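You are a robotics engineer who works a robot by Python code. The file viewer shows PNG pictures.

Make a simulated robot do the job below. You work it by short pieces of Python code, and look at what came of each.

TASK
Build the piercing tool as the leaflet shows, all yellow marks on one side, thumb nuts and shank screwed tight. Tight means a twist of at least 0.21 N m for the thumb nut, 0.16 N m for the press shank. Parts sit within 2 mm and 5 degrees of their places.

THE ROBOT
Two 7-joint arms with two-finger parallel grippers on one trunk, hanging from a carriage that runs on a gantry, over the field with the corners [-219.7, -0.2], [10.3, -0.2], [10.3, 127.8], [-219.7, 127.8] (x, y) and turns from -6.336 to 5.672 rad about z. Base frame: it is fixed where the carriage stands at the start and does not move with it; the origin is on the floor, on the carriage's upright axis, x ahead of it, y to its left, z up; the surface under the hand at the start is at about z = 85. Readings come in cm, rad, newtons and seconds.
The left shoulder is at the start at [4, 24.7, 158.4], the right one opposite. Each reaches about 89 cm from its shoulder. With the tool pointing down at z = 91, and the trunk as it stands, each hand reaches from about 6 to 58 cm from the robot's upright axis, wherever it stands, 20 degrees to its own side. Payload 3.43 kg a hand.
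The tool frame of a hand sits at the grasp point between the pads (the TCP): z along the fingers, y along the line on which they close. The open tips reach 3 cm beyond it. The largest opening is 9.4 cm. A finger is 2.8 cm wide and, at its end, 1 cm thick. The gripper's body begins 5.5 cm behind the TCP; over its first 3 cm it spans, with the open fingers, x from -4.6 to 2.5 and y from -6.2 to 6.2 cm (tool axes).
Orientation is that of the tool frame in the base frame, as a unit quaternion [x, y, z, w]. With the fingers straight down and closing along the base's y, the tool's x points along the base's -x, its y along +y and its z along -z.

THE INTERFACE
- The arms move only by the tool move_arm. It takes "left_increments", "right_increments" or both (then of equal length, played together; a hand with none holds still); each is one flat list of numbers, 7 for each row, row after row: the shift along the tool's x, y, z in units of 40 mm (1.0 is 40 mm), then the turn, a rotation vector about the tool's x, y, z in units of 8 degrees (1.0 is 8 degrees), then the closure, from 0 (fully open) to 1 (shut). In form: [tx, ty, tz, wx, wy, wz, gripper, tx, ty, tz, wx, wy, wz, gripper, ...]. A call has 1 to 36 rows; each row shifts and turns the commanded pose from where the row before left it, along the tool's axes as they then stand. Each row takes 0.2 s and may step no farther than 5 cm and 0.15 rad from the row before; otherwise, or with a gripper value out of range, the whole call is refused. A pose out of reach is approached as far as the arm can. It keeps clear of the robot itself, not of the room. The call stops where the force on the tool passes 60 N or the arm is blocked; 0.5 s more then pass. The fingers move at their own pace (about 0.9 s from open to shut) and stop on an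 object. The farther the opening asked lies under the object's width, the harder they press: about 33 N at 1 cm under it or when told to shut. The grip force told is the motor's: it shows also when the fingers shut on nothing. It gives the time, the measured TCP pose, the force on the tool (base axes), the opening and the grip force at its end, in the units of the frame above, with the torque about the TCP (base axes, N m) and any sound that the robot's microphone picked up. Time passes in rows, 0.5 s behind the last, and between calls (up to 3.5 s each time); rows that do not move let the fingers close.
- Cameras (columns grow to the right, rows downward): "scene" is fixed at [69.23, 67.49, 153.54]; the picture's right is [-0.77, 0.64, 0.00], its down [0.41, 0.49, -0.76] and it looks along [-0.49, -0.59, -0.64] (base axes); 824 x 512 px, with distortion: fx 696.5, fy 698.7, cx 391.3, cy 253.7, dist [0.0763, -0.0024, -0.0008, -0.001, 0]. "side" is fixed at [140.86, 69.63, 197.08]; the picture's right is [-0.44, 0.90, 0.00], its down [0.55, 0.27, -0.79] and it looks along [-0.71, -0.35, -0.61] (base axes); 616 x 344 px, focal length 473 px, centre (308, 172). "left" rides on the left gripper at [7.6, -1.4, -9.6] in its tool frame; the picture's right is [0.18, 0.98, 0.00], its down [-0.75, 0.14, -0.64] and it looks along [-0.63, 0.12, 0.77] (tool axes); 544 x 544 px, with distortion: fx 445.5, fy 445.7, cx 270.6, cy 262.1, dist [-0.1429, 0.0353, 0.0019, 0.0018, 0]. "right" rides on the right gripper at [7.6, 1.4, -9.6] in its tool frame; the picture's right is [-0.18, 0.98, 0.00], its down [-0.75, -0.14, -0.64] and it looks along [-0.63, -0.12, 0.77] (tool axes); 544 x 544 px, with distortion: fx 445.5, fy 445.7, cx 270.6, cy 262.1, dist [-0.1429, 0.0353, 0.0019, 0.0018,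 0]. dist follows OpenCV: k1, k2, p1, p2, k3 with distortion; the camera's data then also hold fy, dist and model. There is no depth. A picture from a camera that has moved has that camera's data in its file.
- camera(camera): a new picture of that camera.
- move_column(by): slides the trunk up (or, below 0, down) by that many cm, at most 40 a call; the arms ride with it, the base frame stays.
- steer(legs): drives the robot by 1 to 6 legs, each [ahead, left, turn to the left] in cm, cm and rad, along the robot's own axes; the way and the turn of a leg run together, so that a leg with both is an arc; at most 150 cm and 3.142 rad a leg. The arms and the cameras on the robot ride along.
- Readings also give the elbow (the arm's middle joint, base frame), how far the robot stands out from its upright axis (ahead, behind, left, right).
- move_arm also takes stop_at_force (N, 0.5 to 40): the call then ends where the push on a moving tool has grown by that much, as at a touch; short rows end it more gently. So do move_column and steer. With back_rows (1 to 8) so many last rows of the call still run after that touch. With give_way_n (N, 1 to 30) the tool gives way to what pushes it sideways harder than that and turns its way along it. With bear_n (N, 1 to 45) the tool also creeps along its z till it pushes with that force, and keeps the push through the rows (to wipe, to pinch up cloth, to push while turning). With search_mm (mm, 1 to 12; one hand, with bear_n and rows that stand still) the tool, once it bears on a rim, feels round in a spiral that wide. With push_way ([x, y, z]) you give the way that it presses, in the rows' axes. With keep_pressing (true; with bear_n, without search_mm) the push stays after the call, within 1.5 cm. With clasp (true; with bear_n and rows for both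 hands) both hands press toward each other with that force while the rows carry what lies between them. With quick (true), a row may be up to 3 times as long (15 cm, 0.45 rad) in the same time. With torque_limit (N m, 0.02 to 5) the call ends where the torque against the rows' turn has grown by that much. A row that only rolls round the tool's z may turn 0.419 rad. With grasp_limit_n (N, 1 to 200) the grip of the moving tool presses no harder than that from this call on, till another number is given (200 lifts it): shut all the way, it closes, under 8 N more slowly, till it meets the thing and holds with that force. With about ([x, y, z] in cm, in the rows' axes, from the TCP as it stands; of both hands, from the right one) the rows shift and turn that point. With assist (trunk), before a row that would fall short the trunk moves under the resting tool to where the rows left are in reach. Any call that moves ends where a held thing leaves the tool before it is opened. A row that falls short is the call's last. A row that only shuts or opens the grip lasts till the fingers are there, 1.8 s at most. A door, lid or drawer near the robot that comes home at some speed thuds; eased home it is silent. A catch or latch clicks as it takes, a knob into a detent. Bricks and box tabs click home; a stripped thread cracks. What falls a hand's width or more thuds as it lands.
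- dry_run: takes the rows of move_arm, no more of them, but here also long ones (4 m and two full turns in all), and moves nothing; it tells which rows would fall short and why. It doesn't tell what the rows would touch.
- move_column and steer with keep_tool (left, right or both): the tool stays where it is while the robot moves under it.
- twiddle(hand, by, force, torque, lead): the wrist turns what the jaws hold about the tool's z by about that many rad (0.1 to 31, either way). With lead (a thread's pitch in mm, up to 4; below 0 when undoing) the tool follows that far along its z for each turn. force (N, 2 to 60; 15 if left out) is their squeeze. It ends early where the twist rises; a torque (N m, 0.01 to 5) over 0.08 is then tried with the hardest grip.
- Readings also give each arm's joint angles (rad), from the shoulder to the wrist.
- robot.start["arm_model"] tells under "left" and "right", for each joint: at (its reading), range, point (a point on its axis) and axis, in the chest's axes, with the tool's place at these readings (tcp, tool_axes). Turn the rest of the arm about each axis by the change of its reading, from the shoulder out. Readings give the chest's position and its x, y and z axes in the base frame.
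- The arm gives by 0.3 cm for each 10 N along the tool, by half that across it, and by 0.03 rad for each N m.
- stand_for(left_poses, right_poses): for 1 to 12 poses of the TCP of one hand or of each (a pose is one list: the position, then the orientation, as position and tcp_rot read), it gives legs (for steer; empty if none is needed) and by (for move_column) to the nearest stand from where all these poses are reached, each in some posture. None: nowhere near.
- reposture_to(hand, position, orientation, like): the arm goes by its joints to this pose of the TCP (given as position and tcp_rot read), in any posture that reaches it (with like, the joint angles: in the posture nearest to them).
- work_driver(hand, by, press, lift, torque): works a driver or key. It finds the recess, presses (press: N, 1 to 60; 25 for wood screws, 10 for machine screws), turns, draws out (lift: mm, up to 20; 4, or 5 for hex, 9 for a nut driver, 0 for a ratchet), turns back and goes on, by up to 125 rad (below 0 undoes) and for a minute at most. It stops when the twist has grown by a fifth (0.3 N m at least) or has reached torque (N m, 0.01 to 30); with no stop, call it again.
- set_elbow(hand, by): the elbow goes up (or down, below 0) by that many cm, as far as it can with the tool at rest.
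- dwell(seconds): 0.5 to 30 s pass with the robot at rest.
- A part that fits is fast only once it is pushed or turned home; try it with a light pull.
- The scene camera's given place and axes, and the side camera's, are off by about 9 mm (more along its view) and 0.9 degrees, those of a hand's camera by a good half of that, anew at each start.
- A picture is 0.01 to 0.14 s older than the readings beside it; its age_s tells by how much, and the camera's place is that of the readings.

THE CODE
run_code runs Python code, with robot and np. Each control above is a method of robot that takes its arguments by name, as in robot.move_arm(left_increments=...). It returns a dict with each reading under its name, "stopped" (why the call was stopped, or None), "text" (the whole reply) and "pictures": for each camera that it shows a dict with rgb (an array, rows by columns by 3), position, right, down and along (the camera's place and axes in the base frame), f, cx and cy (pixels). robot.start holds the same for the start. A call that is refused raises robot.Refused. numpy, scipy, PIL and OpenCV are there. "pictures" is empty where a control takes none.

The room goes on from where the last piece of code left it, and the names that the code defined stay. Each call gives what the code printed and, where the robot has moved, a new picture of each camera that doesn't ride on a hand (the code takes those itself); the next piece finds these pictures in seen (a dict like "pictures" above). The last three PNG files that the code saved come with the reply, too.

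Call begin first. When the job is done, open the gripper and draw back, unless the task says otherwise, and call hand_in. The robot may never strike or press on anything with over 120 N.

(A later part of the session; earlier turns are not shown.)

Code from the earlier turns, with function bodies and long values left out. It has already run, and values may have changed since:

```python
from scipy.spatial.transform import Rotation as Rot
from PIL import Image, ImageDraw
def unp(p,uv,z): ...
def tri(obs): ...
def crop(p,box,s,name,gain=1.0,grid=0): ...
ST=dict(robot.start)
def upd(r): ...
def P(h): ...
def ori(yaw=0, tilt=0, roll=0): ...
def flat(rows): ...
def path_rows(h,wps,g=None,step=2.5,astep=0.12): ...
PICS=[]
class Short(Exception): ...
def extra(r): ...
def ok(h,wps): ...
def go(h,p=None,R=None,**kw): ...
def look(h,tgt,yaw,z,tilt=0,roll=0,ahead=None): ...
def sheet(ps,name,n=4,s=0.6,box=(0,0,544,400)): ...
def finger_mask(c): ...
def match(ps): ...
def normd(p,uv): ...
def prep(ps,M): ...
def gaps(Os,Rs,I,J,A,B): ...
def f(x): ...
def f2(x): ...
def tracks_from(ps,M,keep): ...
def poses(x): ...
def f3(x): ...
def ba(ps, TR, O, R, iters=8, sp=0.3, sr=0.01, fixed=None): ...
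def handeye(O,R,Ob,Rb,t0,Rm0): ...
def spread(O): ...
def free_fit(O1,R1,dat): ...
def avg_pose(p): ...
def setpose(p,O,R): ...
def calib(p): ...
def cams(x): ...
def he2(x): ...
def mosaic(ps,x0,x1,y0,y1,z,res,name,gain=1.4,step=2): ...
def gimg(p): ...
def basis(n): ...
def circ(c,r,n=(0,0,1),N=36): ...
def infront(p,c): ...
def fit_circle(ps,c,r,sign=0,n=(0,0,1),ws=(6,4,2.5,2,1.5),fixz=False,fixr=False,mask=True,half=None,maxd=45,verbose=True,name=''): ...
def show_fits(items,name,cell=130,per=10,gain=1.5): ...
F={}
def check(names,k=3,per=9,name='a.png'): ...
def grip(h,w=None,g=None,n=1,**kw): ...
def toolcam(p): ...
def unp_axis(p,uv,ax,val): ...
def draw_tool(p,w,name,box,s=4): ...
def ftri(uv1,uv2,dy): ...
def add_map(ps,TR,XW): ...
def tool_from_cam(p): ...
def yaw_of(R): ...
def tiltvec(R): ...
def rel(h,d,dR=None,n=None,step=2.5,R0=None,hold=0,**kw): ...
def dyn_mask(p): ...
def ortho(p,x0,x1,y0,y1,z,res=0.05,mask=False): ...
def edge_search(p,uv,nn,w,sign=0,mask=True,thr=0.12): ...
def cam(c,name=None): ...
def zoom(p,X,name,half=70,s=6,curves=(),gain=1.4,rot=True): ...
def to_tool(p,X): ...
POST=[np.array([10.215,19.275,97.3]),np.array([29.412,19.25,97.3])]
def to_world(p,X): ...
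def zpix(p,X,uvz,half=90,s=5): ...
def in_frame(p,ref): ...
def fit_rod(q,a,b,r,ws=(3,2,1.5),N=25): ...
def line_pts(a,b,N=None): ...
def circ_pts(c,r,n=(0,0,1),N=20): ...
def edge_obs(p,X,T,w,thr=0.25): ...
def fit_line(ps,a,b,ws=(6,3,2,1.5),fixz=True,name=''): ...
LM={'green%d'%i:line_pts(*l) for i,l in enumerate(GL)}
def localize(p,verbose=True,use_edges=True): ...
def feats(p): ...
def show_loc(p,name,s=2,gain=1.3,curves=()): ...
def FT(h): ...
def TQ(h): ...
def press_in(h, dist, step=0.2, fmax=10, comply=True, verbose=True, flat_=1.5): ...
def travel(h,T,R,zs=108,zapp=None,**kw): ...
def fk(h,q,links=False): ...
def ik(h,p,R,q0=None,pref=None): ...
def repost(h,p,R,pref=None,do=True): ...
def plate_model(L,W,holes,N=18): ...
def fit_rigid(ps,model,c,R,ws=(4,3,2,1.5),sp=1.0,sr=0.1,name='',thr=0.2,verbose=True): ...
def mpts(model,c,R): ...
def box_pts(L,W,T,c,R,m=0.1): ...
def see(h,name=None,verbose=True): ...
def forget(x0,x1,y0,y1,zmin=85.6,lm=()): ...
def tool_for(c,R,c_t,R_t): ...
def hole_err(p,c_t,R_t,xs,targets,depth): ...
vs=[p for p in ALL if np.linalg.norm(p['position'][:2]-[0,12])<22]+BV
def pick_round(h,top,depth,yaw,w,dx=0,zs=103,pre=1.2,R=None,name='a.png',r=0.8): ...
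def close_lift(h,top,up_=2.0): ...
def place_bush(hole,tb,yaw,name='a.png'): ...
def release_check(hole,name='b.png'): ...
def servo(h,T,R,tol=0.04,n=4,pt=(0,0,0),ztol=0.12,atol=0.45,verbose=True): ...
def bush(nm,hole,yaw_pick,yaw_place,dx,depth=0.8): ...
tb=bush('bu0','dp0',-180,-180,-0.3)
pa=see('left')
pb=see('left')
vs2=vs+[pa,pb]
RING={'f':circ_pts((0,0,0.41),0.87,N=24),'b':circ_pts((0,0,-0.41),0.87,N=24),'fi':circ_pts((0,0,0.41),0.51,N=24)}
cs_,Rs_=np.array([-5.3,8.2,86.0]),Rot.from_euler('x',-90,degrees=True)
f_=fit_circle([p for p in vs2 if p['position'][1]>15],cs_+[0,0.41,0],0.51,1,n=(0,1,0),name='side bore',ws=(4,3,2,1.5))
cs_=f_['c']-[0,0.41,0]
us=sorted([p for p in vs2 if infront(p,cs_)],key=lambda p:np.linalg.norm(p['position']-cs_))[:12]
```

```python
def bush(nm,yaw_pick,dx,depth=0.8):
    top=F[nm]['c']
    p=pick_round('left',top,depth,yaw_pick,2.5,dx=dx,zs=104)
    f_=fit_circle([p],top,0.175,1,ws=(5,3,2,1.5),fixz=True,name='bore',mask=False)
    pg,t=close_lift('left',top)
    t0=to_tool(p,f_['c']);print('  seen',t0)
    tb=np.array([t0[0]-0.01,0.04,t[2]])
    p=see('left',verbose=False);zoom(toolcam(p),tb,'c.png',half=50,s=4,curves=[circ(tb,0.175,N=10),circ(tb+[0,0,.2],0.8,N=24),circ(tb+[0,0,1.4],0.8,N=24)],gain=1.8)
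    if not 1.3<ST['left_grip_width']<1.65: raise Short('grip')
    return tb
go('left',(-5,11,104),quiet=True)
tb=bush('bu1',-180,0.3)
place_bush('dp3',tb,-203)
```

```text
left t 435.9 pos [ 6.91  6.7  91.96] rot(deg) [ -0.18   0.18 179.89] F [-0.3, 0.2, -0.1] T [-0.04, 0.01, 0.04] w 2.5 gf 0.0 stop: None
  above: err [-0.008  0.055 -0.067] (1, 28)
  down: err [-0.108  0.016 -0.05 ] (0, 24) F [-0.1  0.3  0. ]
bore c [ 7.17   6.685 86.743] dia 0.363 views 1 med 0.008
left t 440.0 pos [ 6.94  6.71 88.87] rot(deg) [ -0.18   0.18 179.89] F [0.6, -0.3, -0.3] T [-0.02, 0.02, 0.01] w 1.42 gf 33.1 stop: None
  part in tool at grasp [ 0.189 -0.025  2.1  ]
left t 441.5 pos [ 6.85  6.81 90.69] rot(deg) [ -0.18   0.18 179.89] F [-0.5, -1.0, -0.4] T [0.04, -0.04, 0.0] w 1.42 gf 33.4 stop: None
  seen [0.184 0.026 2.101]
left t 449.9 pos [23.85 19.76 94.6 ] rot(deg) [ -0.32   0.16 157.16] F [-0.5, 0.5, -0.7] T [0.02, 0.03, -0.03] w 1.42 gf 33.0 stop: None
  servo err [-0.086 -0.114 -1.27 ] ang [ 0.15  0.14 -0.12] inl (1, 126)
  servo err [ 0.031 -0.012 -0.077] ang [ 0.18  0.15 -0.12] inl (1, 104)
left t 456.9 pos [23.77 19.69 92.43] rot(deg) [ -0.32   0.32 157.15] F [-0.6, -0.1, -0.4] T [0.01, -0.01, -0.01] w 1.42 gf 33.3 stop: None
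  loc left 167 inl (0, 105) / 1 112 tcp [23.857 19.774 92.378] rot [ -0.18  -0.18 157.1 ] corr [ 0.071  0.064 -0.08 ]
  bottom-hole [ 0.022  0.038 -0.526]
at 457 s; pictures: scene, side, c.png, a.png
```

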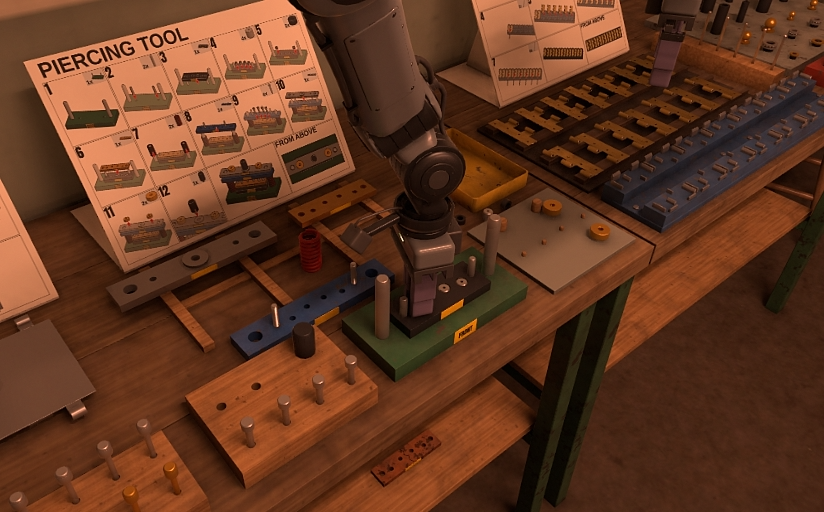

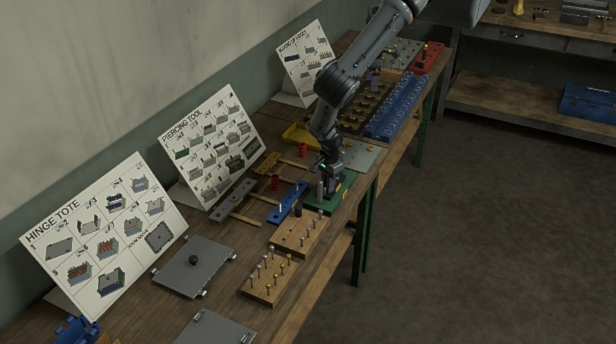

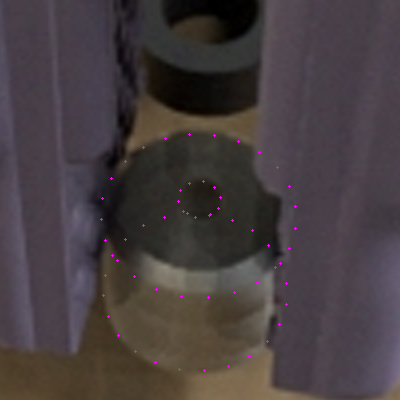

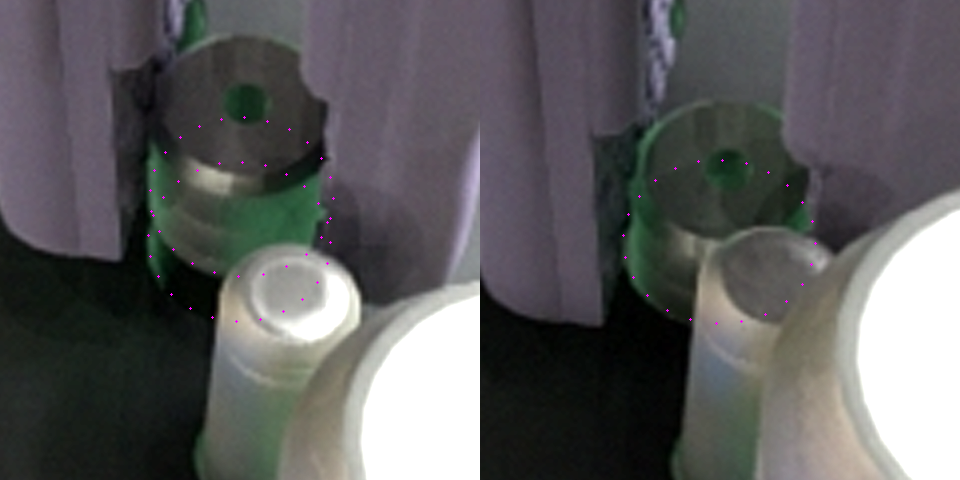

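```python
p=release_check('dp3')
go('left',(P('left')[0],P('left')[1],104),quiet=True,step=2)
go('left',(10,12,104),ori(-140),quiet=True)
tb=bush('bu2',-95,0.0,depth=0.72)
go('left',(P('left')[0],P('left')[1],104),quiet=True,step=2)
place_bush('dp2',tb,-160)
```

```text
bore at plate level c [24.021 19.649 89.205] dia 0.369 views 1 med 0.004
  off hole centre [0.03  0.028 0.   ]
left t 470.7 pos [-1.28  8.5  91.78] rot(deg) [ -0.13   0.13 -95.19] F [-0.2, -0.2, 0.4] T [0.04, 0.01, -0.01] w 2.5 gf 0.0 stop: None
  above: err [ 0.082  0.01  -0.018] (7, 44)
  down: err [-0.007  0.021  0.009] (2, 36) F [-0.1  0.5 -0.1]
bore c [-1.199  8.381 86.744] dia 0.373 views 1 med 0.003
left t 474.7 pos [-1.22  8.37 88.9 ] rot(deg) [ -0.13   0.13 -95.19] F [-0.1, 0.4, -0.6] T [-0.01, 0.01, 0.01] w 1.45 gf 33.1 stop: None
  part in tool at grasp [0.028 0.029 2.128]
left t 476.3 pos [-1.17  8.43 90.91] rot(deg) [ -0.13   0.13 -95.19] F [-0.7, 1.0, 0.0] T [0.0, -0.01, -0.02] w 1.42 gf 32.8 stop: None
  seen [ 0.012 -0.008  2.121]
left t 484.7 pos [21.07 18.93 94.72] rot(deg) [  -0.16   -0.32 -159.85] F [-0.1, 0.1, -0.8] T [-0.02, -0.03, -0.01] w 1.42 gf 33.1 stop: None
  servo err [ 0.079  0.094 -1.238] ang [ 0.2  -0.09 -0.24] inl (7, 153)
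  servo err [-0.038 -0.033  0.001] ang [ 0.17 -0.1  -0.24] inl (6, 135)
  servo err [-0.085 -0.022 -0.035] ang [ 0.24 -0.05 -0.23] inl (5, 134)
  servo err [-0.018 -0.03   0.034] ang [ 0.26 -0.12 -0.24] inl (4, 131)
left t 492.5 pos [21.19 18.98 92.32] rot(deg) [   0.     -0.32 -159.85] F [0.2, -0.7, -0.5] T [0.05, -0.01, -0.01] w 1.42 gf 32.7 stop: None
  loc left 180 inl (3, 110) / 11 150 tcp [21.261 19.086 92.341] rot [  -0.3    -0.07 -159.81] corr [ 0.053  0.004 -0.01 ]
  bottom-hole [-0.022  0.017 -0.591]
at 493 s; pictures: scene, side, b.png, c.png, a.png
```

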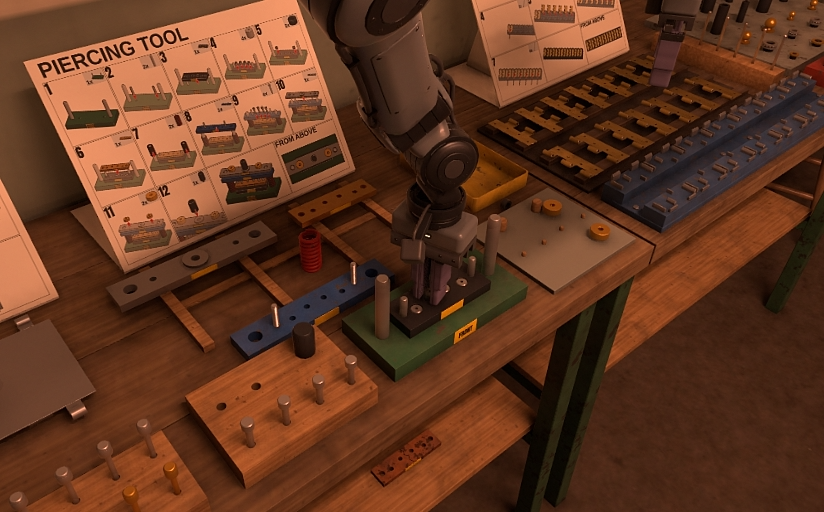

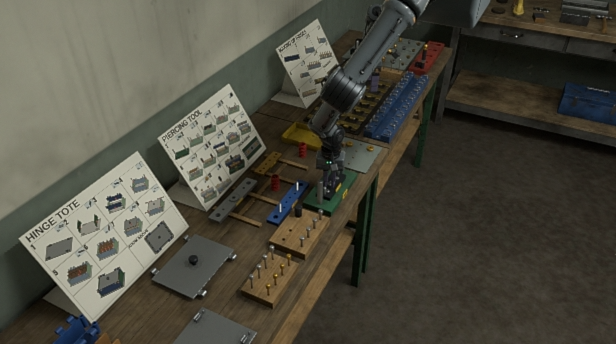

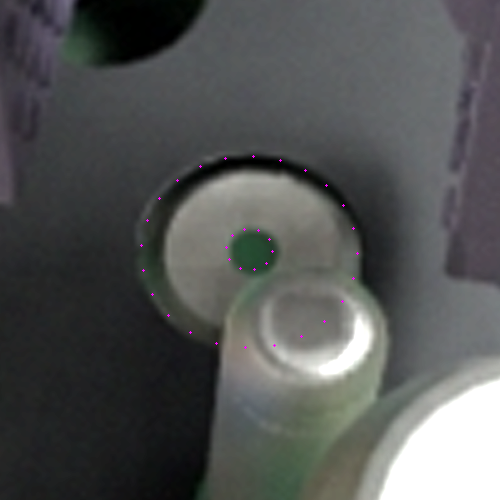

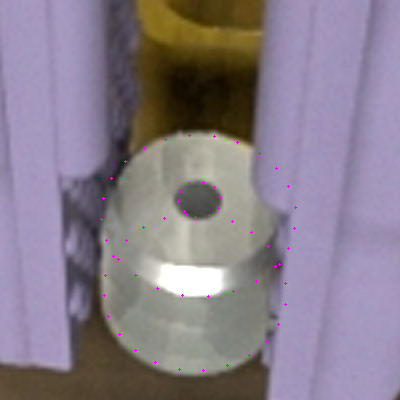

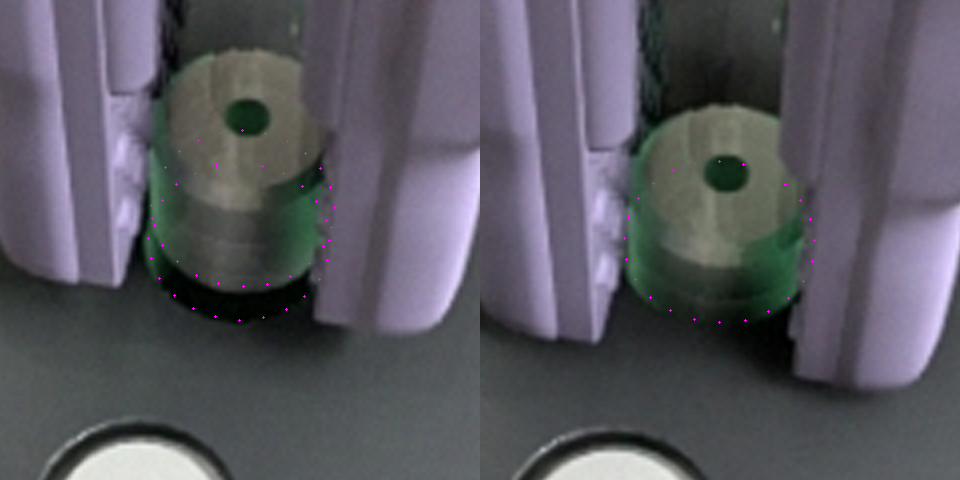

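```python
pa=release_check('dp2')
go('left',(P('left')[0],P('left')[1],103),quiet=True,step=2)
grip('left',9.4,quiet=True)
vv=[]
for T,yw in [((21,21,102.5),-95),((23,20,102.5),-150),((21,16,102.5),-215)]:
    go('left',T,ori(yw),quiet=True);vv.append(see('left',verbose=False))
for i in range(4):
    f_=fit_circle(vv+[pa],F['dp%d'%i]['c'],0.18,1,ws=(3,2,1.5),name='bush%d'%i);LM['bore%d'%i]=circ_pts(f_['c'],0.182,N=8)
DT=[fit_circle(vv+[pa],(x,19.28,92.14),0.36,0,ws=(3,2,1.5),name='dowel top')['c'] for x in(13.75,25.95)]
go('left',(10,12,104),ori(-180),quiet=True)
top=F['sp0']['c']
p=pick_round('left',top,0.66,-180,2.7,zs=103)
f_=fit_circle([p],top,0.517,1,ws=(5,3,2,1.5),fixz=True,name='bore',mask=False)
pg,t=close_lift('left',top)
p=see('left',verbose=False);q=toolcam(p)
f2=fit_circle([q],(t[0],0.04,t[2]),0.517,1,ws=(5,3,2,1.5),fixz=True,name='in hand',mask=True)
zoom(q,t,'c.png',half=50,s=5,curves=[circ(f2['c'],0.517,N=20),circ(f2['c'],0.89,N=24),circ(f2['c']+[0,0,.8],0.89,N=24)],gain=2.5)
```

```text
bore at plate level c [21.256 19.017 89.205] dia 0.360 views 1 med 0.004
  off hole centre [-0.048  0.004  0.   ]
bush0 c [15.813 19.606 89.225] dia 0.338 views 3 med 0.008
bush1 c [18.487 18.972 89.231] dia 0.346 views 4 med 0.007
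bush2 c [21.275 19.017 89.224] dia 0.352 views 4 med 0.008
bush3 c [24.007 19.619 89.219] dia 0.357 views 4 med 0.007
dowel top c [13.801 19.29  92.138] dia 0.779 views 3 med 0.022
dowel top c [26.048 19.389 92.23 ] dia 0.726 views 4 med 0.029
left t 513.4 pos [ 2.7   5.99 90.65] rot(deg) [   0.36    0.   -179.77] F [0.5, -0.4, -1.2] T [-0.01, 0.02, 0.03] w 2.7 gf 0.1 stop: None
  above: err [ 0.071 -0.065  0.079] (3, 12)
  down: err [-0.033  0.018  0.019] (4, 10) F [ 0.6  0.3 -0.1]
bore c [ 2.753  6.186 85.93 ] dia 1.061 views 1 med 0.007
left t 518.1 pos [ 2.86  6.14 88.06] rot(deg) [   0.18    0.   -179.77] F [-0.3, 0.2, 0.2] T [0.03, -0.05, -0.02] w 1.64 gf 33.3 stop: None
  part in tool at grasp [-0.033 -0.051  2.189]
left t 519.7 pos [ 2.7   6.16 90.14] rot(deg) [   0.18    0.   -179.77] F [0.6, 0.3, -0.2] T [-0.02, 0.0, 0.02] w 1.64 gf 33.1 stop: None
in hand c [-0.114 -0.017  2.189] dia 1.032 views 1 med 0.005
at 520 s; pictures: scene, side, b.png, c.png
```

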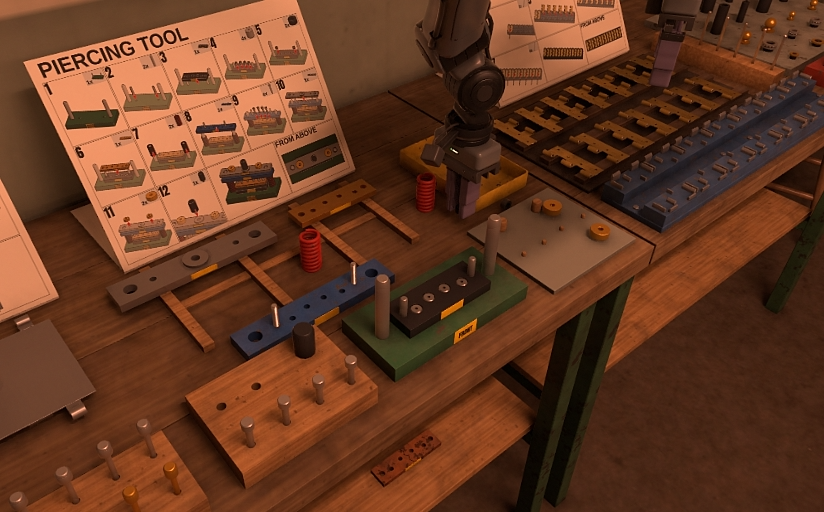

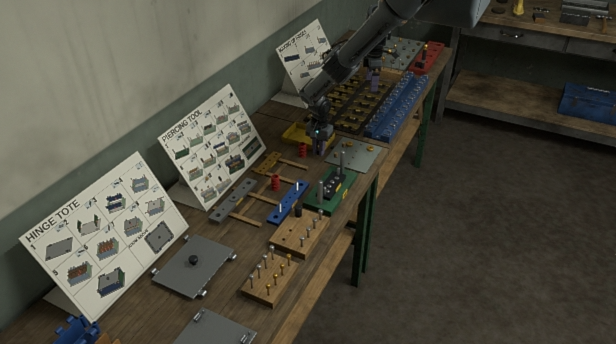

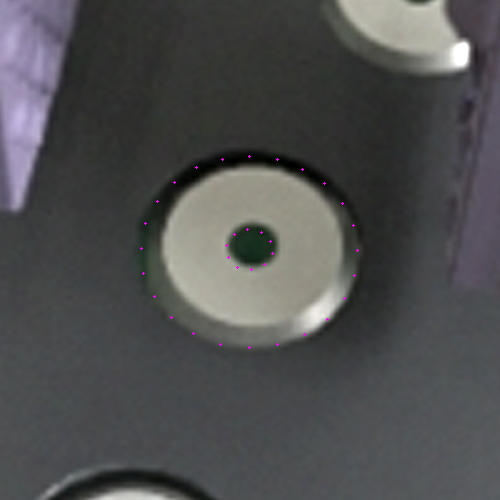

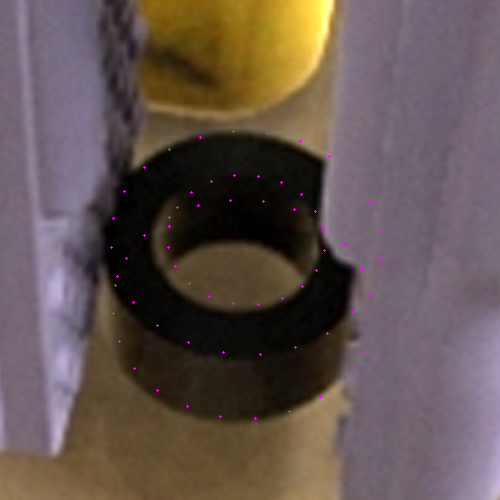

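```python
RM={'o':circ_pts((0,0,0),0.89,N=36),'i':circ_pts((0,0,0),0.53,N=30)}
ts,_=fit_rigid([q],RM,(-0.08,0.03,2.189),Rot.identity(),ws=(2,1.5),sp=0.05,sr=0.002,thr=0.1,name='ring')
a=zoom(q,t,None,half=50,s=5,curves=[circ(ts,0.53,N=20),circ(ts,0.89,N=24),circ(ts+[0,0,.8],0.89,N=24)],gain=2.5)
R=ori(-215);D1t=np.array([26.0,19.32,92.14]);bot=ts+[0,0,0.8]
travel('left',D1t+[0,0,3.2]-R.apply(bot),R,zs=104,stop_at_force=5)
p=see('left')
f_=fit_circle([p],D1t,0.37,0,ws=(3,2,1.5),fixz=True,name='dowel top')
b=zoom(p,D1t,None,half=50,s=5,curves=[circ(f_['c'],f_['r'],N=20),circ((26.0,19.32,89.2),0.52,N=20)],gain=1.8)
Image.fromarray(np.hstack([a,b])).save('a.png')
```

```text
ring c [-0.062  0.039  2.174] euler [-0.   -0.01  0.  ] n 50 inl 0.80
left t 526.8 pos [26.04 19.41 98.36] rot(deg) [  0.15  -0.3  145.09] F [0.3, 0.5, 0.1] T [0.01, 0.0, -0.01] w 1.64 gf 33.5 stop: None
  loc left 193 inl (1, 192) / 14 222 tcp [26.061 19.325 98.345] rot [  0.13   0.01 145.08] corr [-0.013 -0.096 -0.031]
dowel top c [26.044 19.391 92.14 ] dia 0.833 views 1 med 0.014
at 527 s; pictures: scene, side, a.png
```

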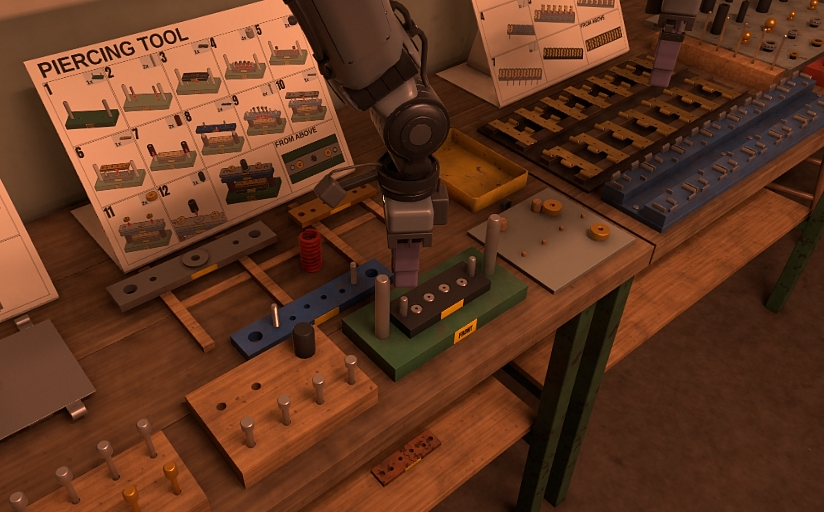

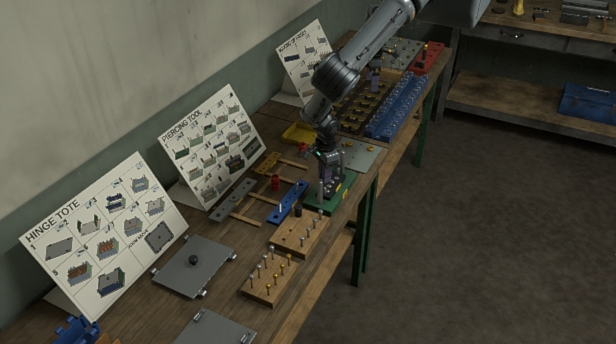

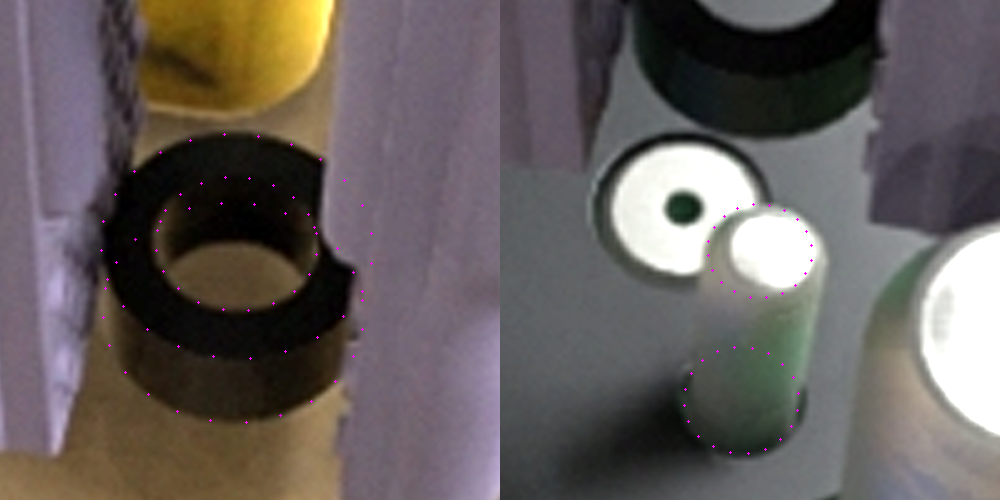

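```python
Dt=unp(p,zpix(p,D1t,(273,249),50,5),92.14);print(Dt)
print('hole in die',unp(p,zpix(p,D1t,(245,402),50,5),89.205))
p=servo('left',Dt+[0,0,0.4],R,pt=bot,n=4)
a=zoom(p,Dt,None,half=50,s=5,curves=[circ(Dt,0.36,N=20)],gain=1.8)
okk=press_in('left',1.2,step=0.2,fmax=3.5)
p=see('left');print(to_world(p,bot))
b=zoom(p,Dt,None,half=50,s=5,curves=[circ(Dt,0.36,N=20)],gain=1.8)
Image.fromarray(np.hstack([a,b])).save('a.png')
```

```text
[26.079 19.495 92.14 ]
hole in die [26.041 19.342 89.205]
  servo err [ 0.092  0.161 -2.83 ] ang [-0.14 -0.01 -0.08] inl (2, 197)
  servo err [0.097 0.119 0.03 ] ang [-0.18 -0.03 -0.08] inl (2, 172)
  servo err [ 0.008 -0.    -0.072] ang [-0.09  0.06 -0.13] inl (1, 171)
   down 0.20 [26.05 19.44 95.38] F [ 0.4 -0.1  0.3] T [0.01 0.01 0.01]
   down 0.40 [26.06 19.56 95.18] F [0.7 0.1 0.7] T [-0.01  0.   -0.02]
   down 0.60 [26.08 19.51 95.1 ] F [0.6 0.9 0.9] T [ 0.   -0.01 -0.03]
   down 0.80 [26.07 19.45 94.75] F [ 0.  -0.6 -0.7] T [-0.01 -0.02  0.02]
   down 1.00 [26.08 19.55 94.59] F [-0.1  0.2 -0.6] T [0.01 0.   0.01]
   down 1.20 [25.99 19.47 94.5 ] F [-0.9 -0.2 -0.6] T [-0.02  0.    0.  ]
  loc left 197 inl (0, 149) / 6 181 tcp [26.102 19.473 94.38 ] rot [  0.12  -0.02 145.13] corr [ 0.002 -0.002 -0.088]
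[26.029 19.483 91.406]
at 534 s; pictures: scene, side, a.png
```

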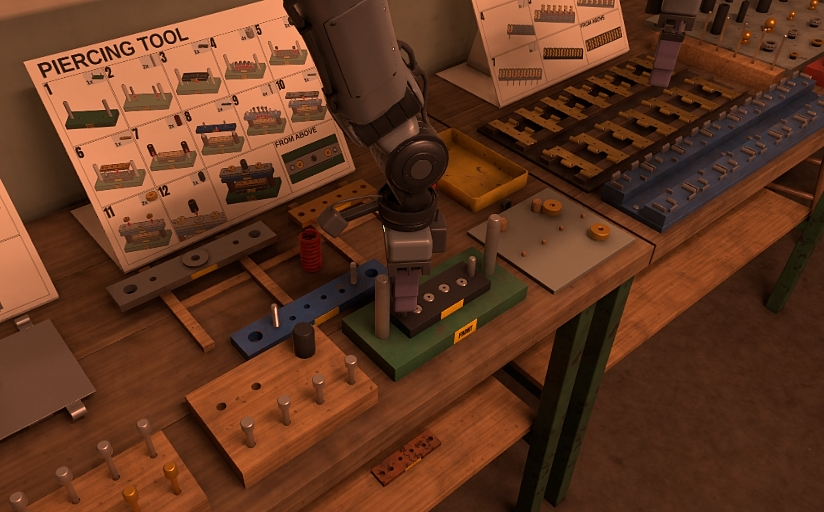

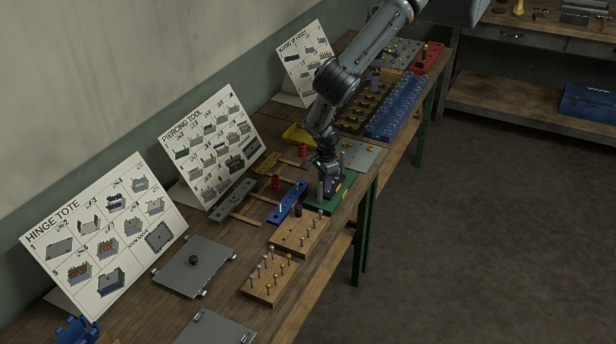

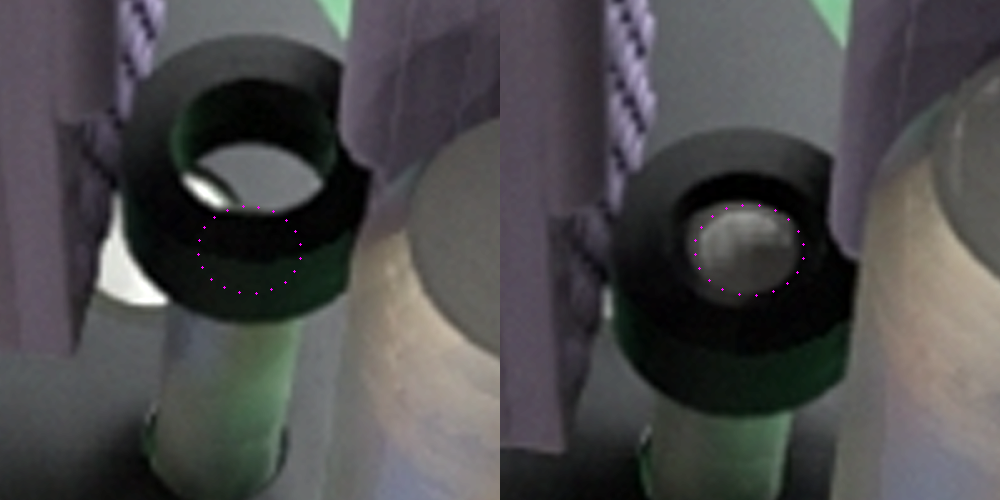

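```python
rel('left',(0,-0.06,-0.7),step=0.25,hold=2,quiet=True)
rel('left',(0,-0.05,-0.7),step=0.25,hold=2)
press_in('left',0.66,step=0.22,fmax=3)
p=see('left');print(to_world(p,bot))
grip('left',2.5,n=2)
rel('left',(0,0,4.5),step=0.7,stop_at_force=5)
p=see('left');zoom(p,(26,19.35,90),'a.png',half=50,s=5,curves=[circ((26.03,19.35,90.0),0.89,N=24)],gain=2.2)
go('left',(P('left')[0],P('left')[1],104),quiet=True,step=2);print(ST['left_joint angles'])
```

```text
left t 535.7 pos [26.06 19.29 93.08] rot(deg) [  0.15  -0.3  145.2 ] F [-0.3, 0.0, -0.6] T [0.03, 0.0, 0.04] w 1.64 gf 32.8 stop: None
   down 0.22 [26.15 19.28 92.86] F [-2.   0.7  0.4] T [0.01 0.03 0.03]
   down 0.44 [26.17 19.5  92.59] F [-2.   0.2 -0.4] T [-0.01  0.1  -0.01]
   down 0.66 [26.11 19.29 92.44] F [-2.4  0.2  0.8] T [-0.02  0.08 -0.03]
  loc left 198 inl (0, 118) / 3 137 tcp [26.166 19.333 92.392] rot [  0.12   0.14 145.08] corr [ 0.063  0.012 -0.073]
[26.085 19.342 89.418]
left t 540.4 pos [26.31 19.31 92.34] rot(deg) [  0.15  -0.15 145.09] F [0.6, -0.3, -0.6] T [0.0, -0.02, -0.04] w 2.45 gf 0.0 stop: None
left t 543.3 pos [26.14 19.32 96.93] rot(deg) [  0.15  -0.15 145.09] F [-0.1, -0.1, 0.5] T [0.02, 0.0, 0.06] w 2.45 gf 0.1 stop: None
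  loc left 199 inl (2, 193) / 9 212 tcp [26.083 19.348 96.864] rot [  0.13   0.2  145.1 ] corr [-0.026 -0.029 -0.023]
[0.611, 1.101, -1.545, 1.864, -0.798, -0.595, -0.089]
at 545 s; pictures: scene, side, a.png
```

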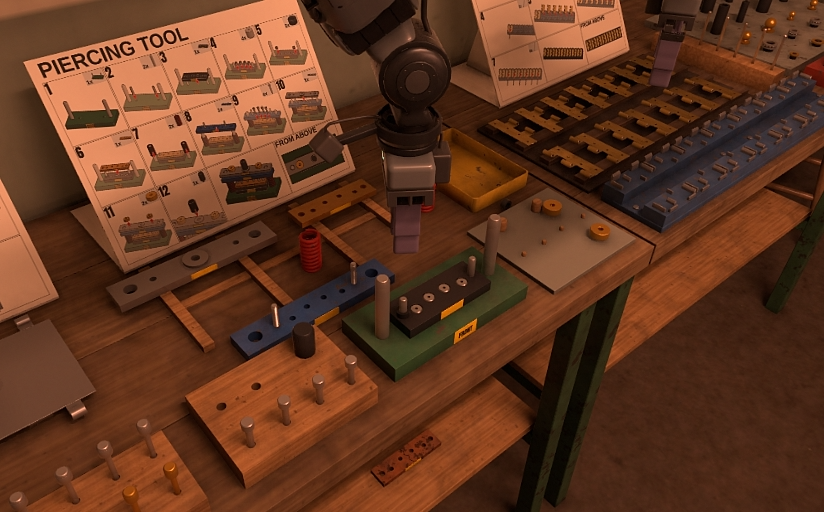

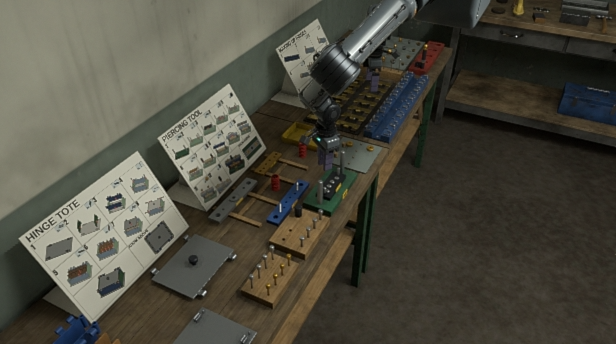

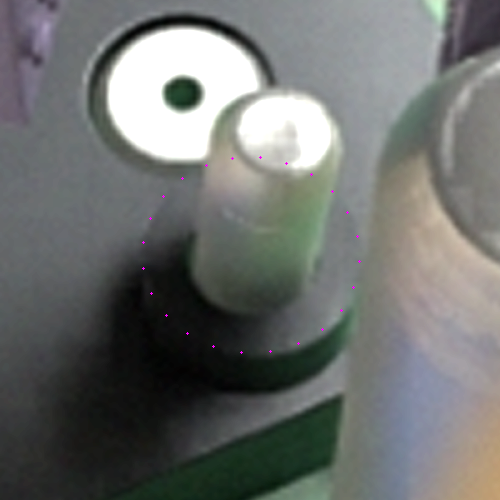

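```python
RING2={'f':circ_pts((0,0,0.4),0.89,N=24),'fi':circ_pts((0,0,0.4),0.52,N=24)}
Cb,Tb_=circ_pts((0,0,-0.4),0.89,N=36);k=Cb[:,1]<-0.2;RING2['b']=(Cb[k],Tb_[k])
vf=[p for p in vs2 if p['position'][1]>14 and np.linalg.norm(p['position']-cs_)<32 and infront(p,cs_)]
cs_,Rs_=fit_rigid(vf,RING2,cs_,Rot.from_euler('x',-90,degrees=True),ws=(2.5,2,1.5),thr=0.12,name='side ring');axr=Rs_.apply([0,0,1]);print(axr)
print('peg',fit_circle(vs2,(-8.15,12.0,87.8),0.7,0,ws=(5,3,2,1.5),name='peg top',half=1) is None)
go('left',(14,2,106),ori(-130),quiet=True);print(ST['left_joint angles'])
r=upd(robot.set_elbow(hand='left',by=-20));extra(r);print(ST['left_joint angles'],ST['left_elbow'])
yaw_r=np.degrees(np.arctan2(axr[1],axr[0]))-180;print(yaw_r)
Rp=ori(yaw_r,40);ring_t=np.array([0.744,0.04,2.395]);Tp=np.array([cs_[0],cs_[1],86.02])-Rp.apply(ring_t);print(Tp)
print('A',Tp+Rp.apply([1.4,0,2.85]),'B',Tp+Rp.apply([-1.4,0,2.85]))
for yw in(-270,-290,-305):
    Rq=ori(yw,-50);Tq=np.array([13.8,19.3,91.4])-Rq.apply(ring_t);print(yw,Tq,ik('left',Tq,Rq,q0=[-0.3,0.2,-0.3,1.6,0,-0.7,-2.3],pref=[-0.3,0.2,-0.3,1.6,0,-0.7,-2.3]))
print(ik('left',Tp,Rp))
```

```text
side ring c [-5.485  8.352 86.035] euler [-89.71   0.02  -1.38] n 518 inl 0.89
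[0.024 1.    0.005]
peg top c [-8.186 12.327 87.71 ] dia 1.429 views 12 med 0.013
peg False
[0.731, 0.585, -1.225, 1.375, -1.225, -0.611, 1.435]
   >> left hand out of reach, approached as far as the arm can: row 1
[0.141, 0.066, 0.005, 1.396, -1.15, -1.499, 0.45] [20.83, 33.46, 129.38]
-91.3813880076913
[-5.502  9.322 88.333]
A [-5.52   8.563 85.25 ] B [-5.572  6.419 87.05 ]
-270 [13.84  21.613 92.37 ] (array([-0.582,  0.102, -0.323,  1.347,  0.319,  0.096, -2.962]), np.float64(0.00021365494746900063))
-290 [14.629 21.46  92.37 ] (array([-0.536,  0.339, -0.423,  1.364,  0.117,  0.116, -2.962]), np.float64(9.722407368126396e-05))
-305 [15.159 21.172 92.37 ] (array([-0.447,  0.502, -0.531,  1.344, -0.024,  0.166, -2.962]), np.float64(5.2688769653255016e-05))
(array([-0.075, -0.361, -0.19 ,  0.723,  0.382,  0.035, -0.112]), np.float64(0.0002970369812761348))
at 550 s; pictures: scene, side
```

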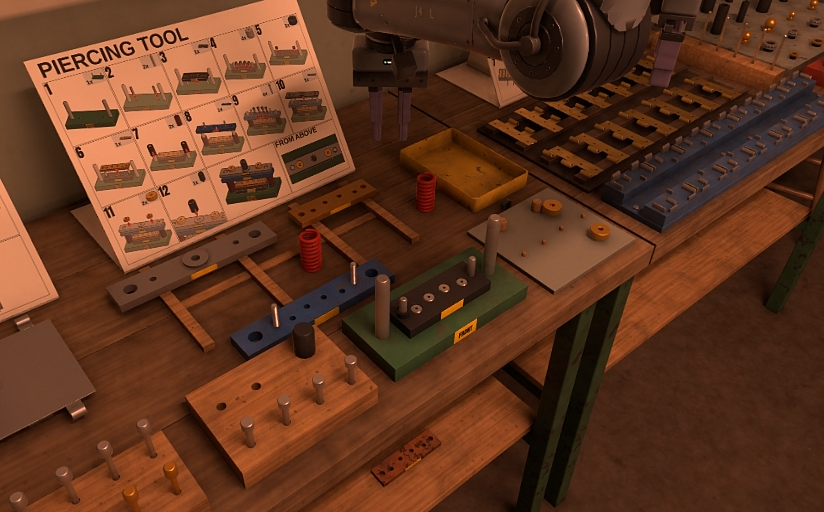

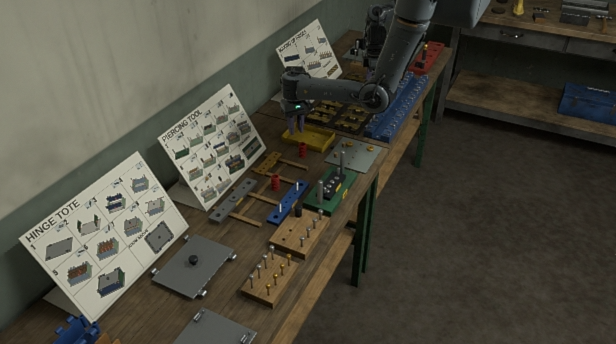

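```python
go('right',(-34,8,114),ori(-60,15),quiet=True)
go('left',(8,6,112),ori(-100,15),quiet=True)
r=upd(robot.move_column(by=-7));extra(r);print(P('left'),P('right'),ST['chest position'])
app=np.array([0,np.sin(np.radians(22)),np.cos(np.radians(22))])
print(ok('left',[(Tp+app*14,Rp),(Tp,Rp)]))
for yw,mid in((-300,[-150,-210,-260]),(-280,[-150,-210,-250]),(50,[-40,10]),(30,[-40,0])):
    Rq=ori(yw,-50);Tq=np.array([13.8,19.3,91.4])-Rq.apply(ring_t)
    w=[((5,14,108),ori(-90,20))]+[((10,16,108),ori(m,-20*(i+1)/len(mid))) for i,m in enumerate(mid)]+[(Tq+[0,0,14],Rq),(Tq,Rq)]
    rows=path_rows('left',w,step=12,astep=0.3)
    print(yw,len(rows),robot.dry_run(left_increments=flat(rows))['text'])
```

```text
[  8.04   6.12 104.89] [-33.99   8.09 107.21] [-5.83, 45.45, 155.52]
True
-300 17 every row is in reach
-280 17 left hand would fall short: row 14, 15, 16, 17 (row 14: joint 3, 5 at its end (1 is at the shoulder); short by 1.6 cm and 0.157 rad; another posture of the arm reaches the last pose; with assist the robot looks for a place from which the rows are in reach)
50 13 left hand would fall short: row 9, 10, 11, 12, 13 (row 9: the arm would meet the robot's body; short by 1.2 cm and 0.14 rad; another posture of the arm reaches the last pose; with assist the robot looks for a place from which the rows are in reach)
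30 13 left hand would fall short: row 10, 11, 12, 13 (row 10: the arm would meet the robot's body; short by 1.8 cm and 0.175 rad; another posture of the arm reaches the last pose; with assist the robot looks for a place from which the rows are in reach)
at 554 s; pictures: scene, side
```

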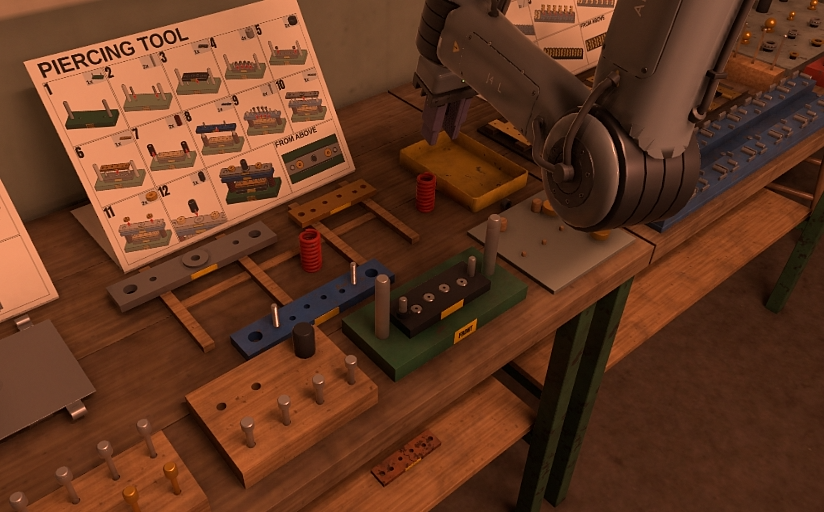

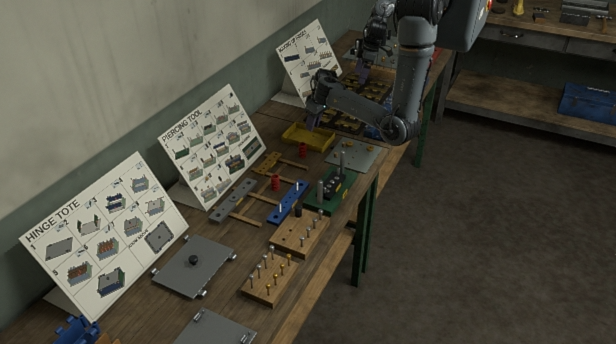

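```python
grip('left',2.5,quiet=True)
go('left',Tp+app*15,Rp,quiet=True)
go('left',Tp+app*4,Rp,step=1.2,stop_at_force=4)
p=servo('left',Tp+app*2.0,Rp,n=4,tol=0.05,ztol=0.06)
print(ST['left_joint angles'])
c2,R2=fit_rigid([p],RING2,cs_,Rs_,ws=(3,2,1.5),sp=0.1,sr=0.01,thr=0.12,name='ring seen')
zoom(p,cs_,'a.png',half=90,s=4.5,gain=2.2,curves=mpts(RING2,cs_,Rs_))
```

```text
left t 561.4 pos [-5.64 10.89 91.97] rot(deg) [-31.7  -31.05 -87.56] F [0.1, 0.0, 0.0] T [0.01, -0.03, 0.0] w 2.45 gf 0.2 stop: None
  servo err [ 0.18  -0.734 -1.888] ang [-0.03  0.02  0.24] inl (3, 61)
  servo err [ 0.102 -0.002  0.033] ang [-0.03 -0.02  0.16] inl (2, 41)
  servo err [0.054 0.029 0.014] ang [-0.11  0.01  0.21] inl (1, 37)
  servo err [0.034 0.182 0.068] ang [-0.12 -0.03  0.26] inl (0, 37)
  servo err [-0.038 -0.115  0.011] ang [-0.1   0.05  0.22] inl (0, 41)
[0.567, 0.22, -1.981, 1.29, 0.466, -1.086, 1.545]
ring seen c [-5.527  8.365 86.021] euler [-89.76   0.02  -1.36] n 52 inl 0.75
at 563 s; pictures: scene, side, a.png
```

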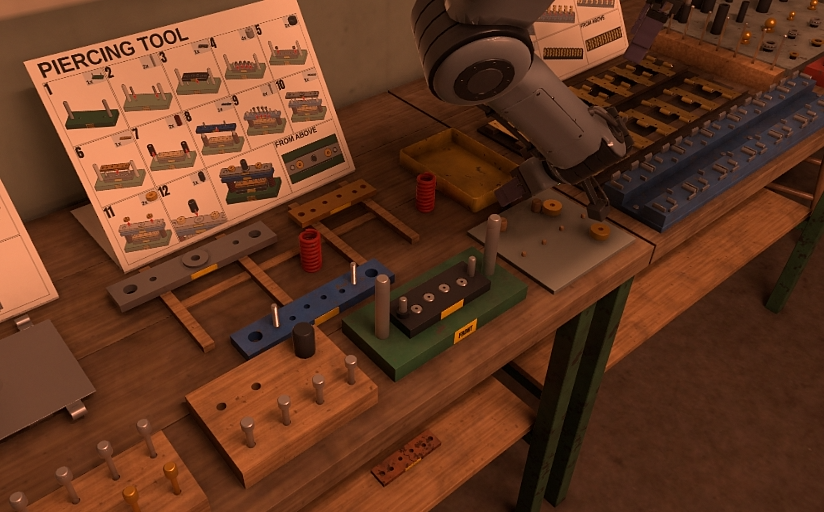

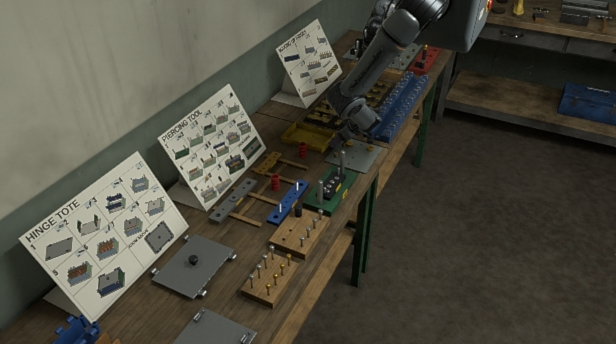

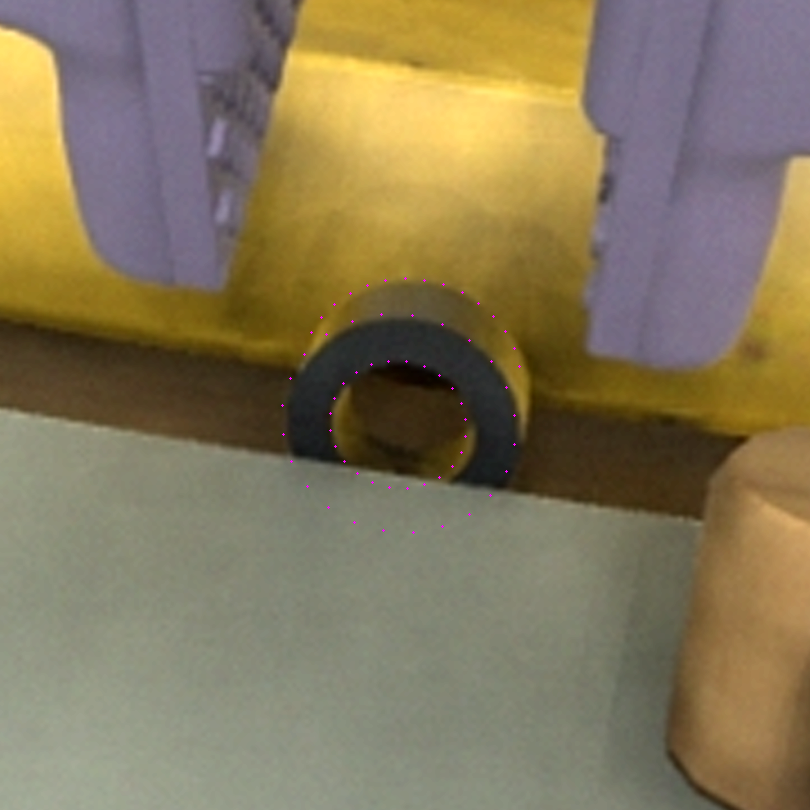

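```python
def segd(a,b,x):
    t=np.clip((x-a)@(b-a)/((b-a)@(b-a)),0,1);return np.linalg.norm(a+t*(b-a)-x)
def armclear(h,pts=None):
    pts=POST if pts is None else pts
    T,R,L=fk(h,ST[h+'_joint angles'],True);ch=[L[3],L[4],L[5],L[6],T+R.apply([0,0,-10])]
    print('  elbow',L[3].round(1),'wrist',L[4].round(1),L[5].round(1),'dist to post tops',[round(min(segd(ch[i],ch[i+1],x) for i in range(4)),1) for x in pts])
armclear('left')
Tp2=Tp+[-0.02,0,0]
rel('left',(Tp2+app*0.7)-p['tcpv'],step=0.3,stop_at_force=3,R0=p['Rv'])
p=see('left');print((Tp2+app*0.7)-p['tcpv'])
rel('left',Tp2-p['tcpv'],step=0.2,stop_at_force=3,R0=p['Rv'],hold=2)
p=see('left');print(Tp2-p['tcpv'],'ring in tool',to_tool(p,cs_))
print('A',to_world(p,[1.4,0,2.85]),'B',to_world(p,[-1.4,0,2.85]))
zoom(p,cs_,'a.png',half=90,s=4.5,gain=2.2,curves=mpts(RING2,cs_,Rs_))
```

```text
elbow [ 23.2  24.1 126.4] wrist [  2.   24.7 107.3] [ -5.   22.4 104.7] dist to post tops [np.float64(14.0), np.float64(26.3)]
left t 564.6 pos [-5.56  9.61 88.87] rot(deg) [-31.7  -31.05 -87.56] F [-0.4, -0.3, 0.1] T [0.0, -0.02, 0.01] w 2.45 gf 0.1 stop: None
  loc left 205 inl (0, 31) / 2 66 tcp [-5.581  9.471 88.86 ] rot [-39.92   1.07 -91.61] corr [-0.003 -0.039  0.016]
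[0.059 0.113 0.122]
left t 565.8 pos [-5.44  9.58 88.52] rot(deg) [-31.7  -31.05 -87.56] F [-0.5, -0.7, 1.0] T [-0.02, 0.02, 0.0] w 2.45 gf 0.1 stop: None
  loc left 206 inl (0, 21) / 1 61 tcp [-5.528  9.405 88.478] rot [-39.85   1.12 -91.59] corr [-0.009 -0.016 -0.063]
[ 0.007 -0.083 -0.145] ring in tool [0.759 0.073 2.549]
A [-5.55   8.653 85.393] B [-5.61   6.505 87.188]
at 566 s; pictures: scene, side, a.png
```

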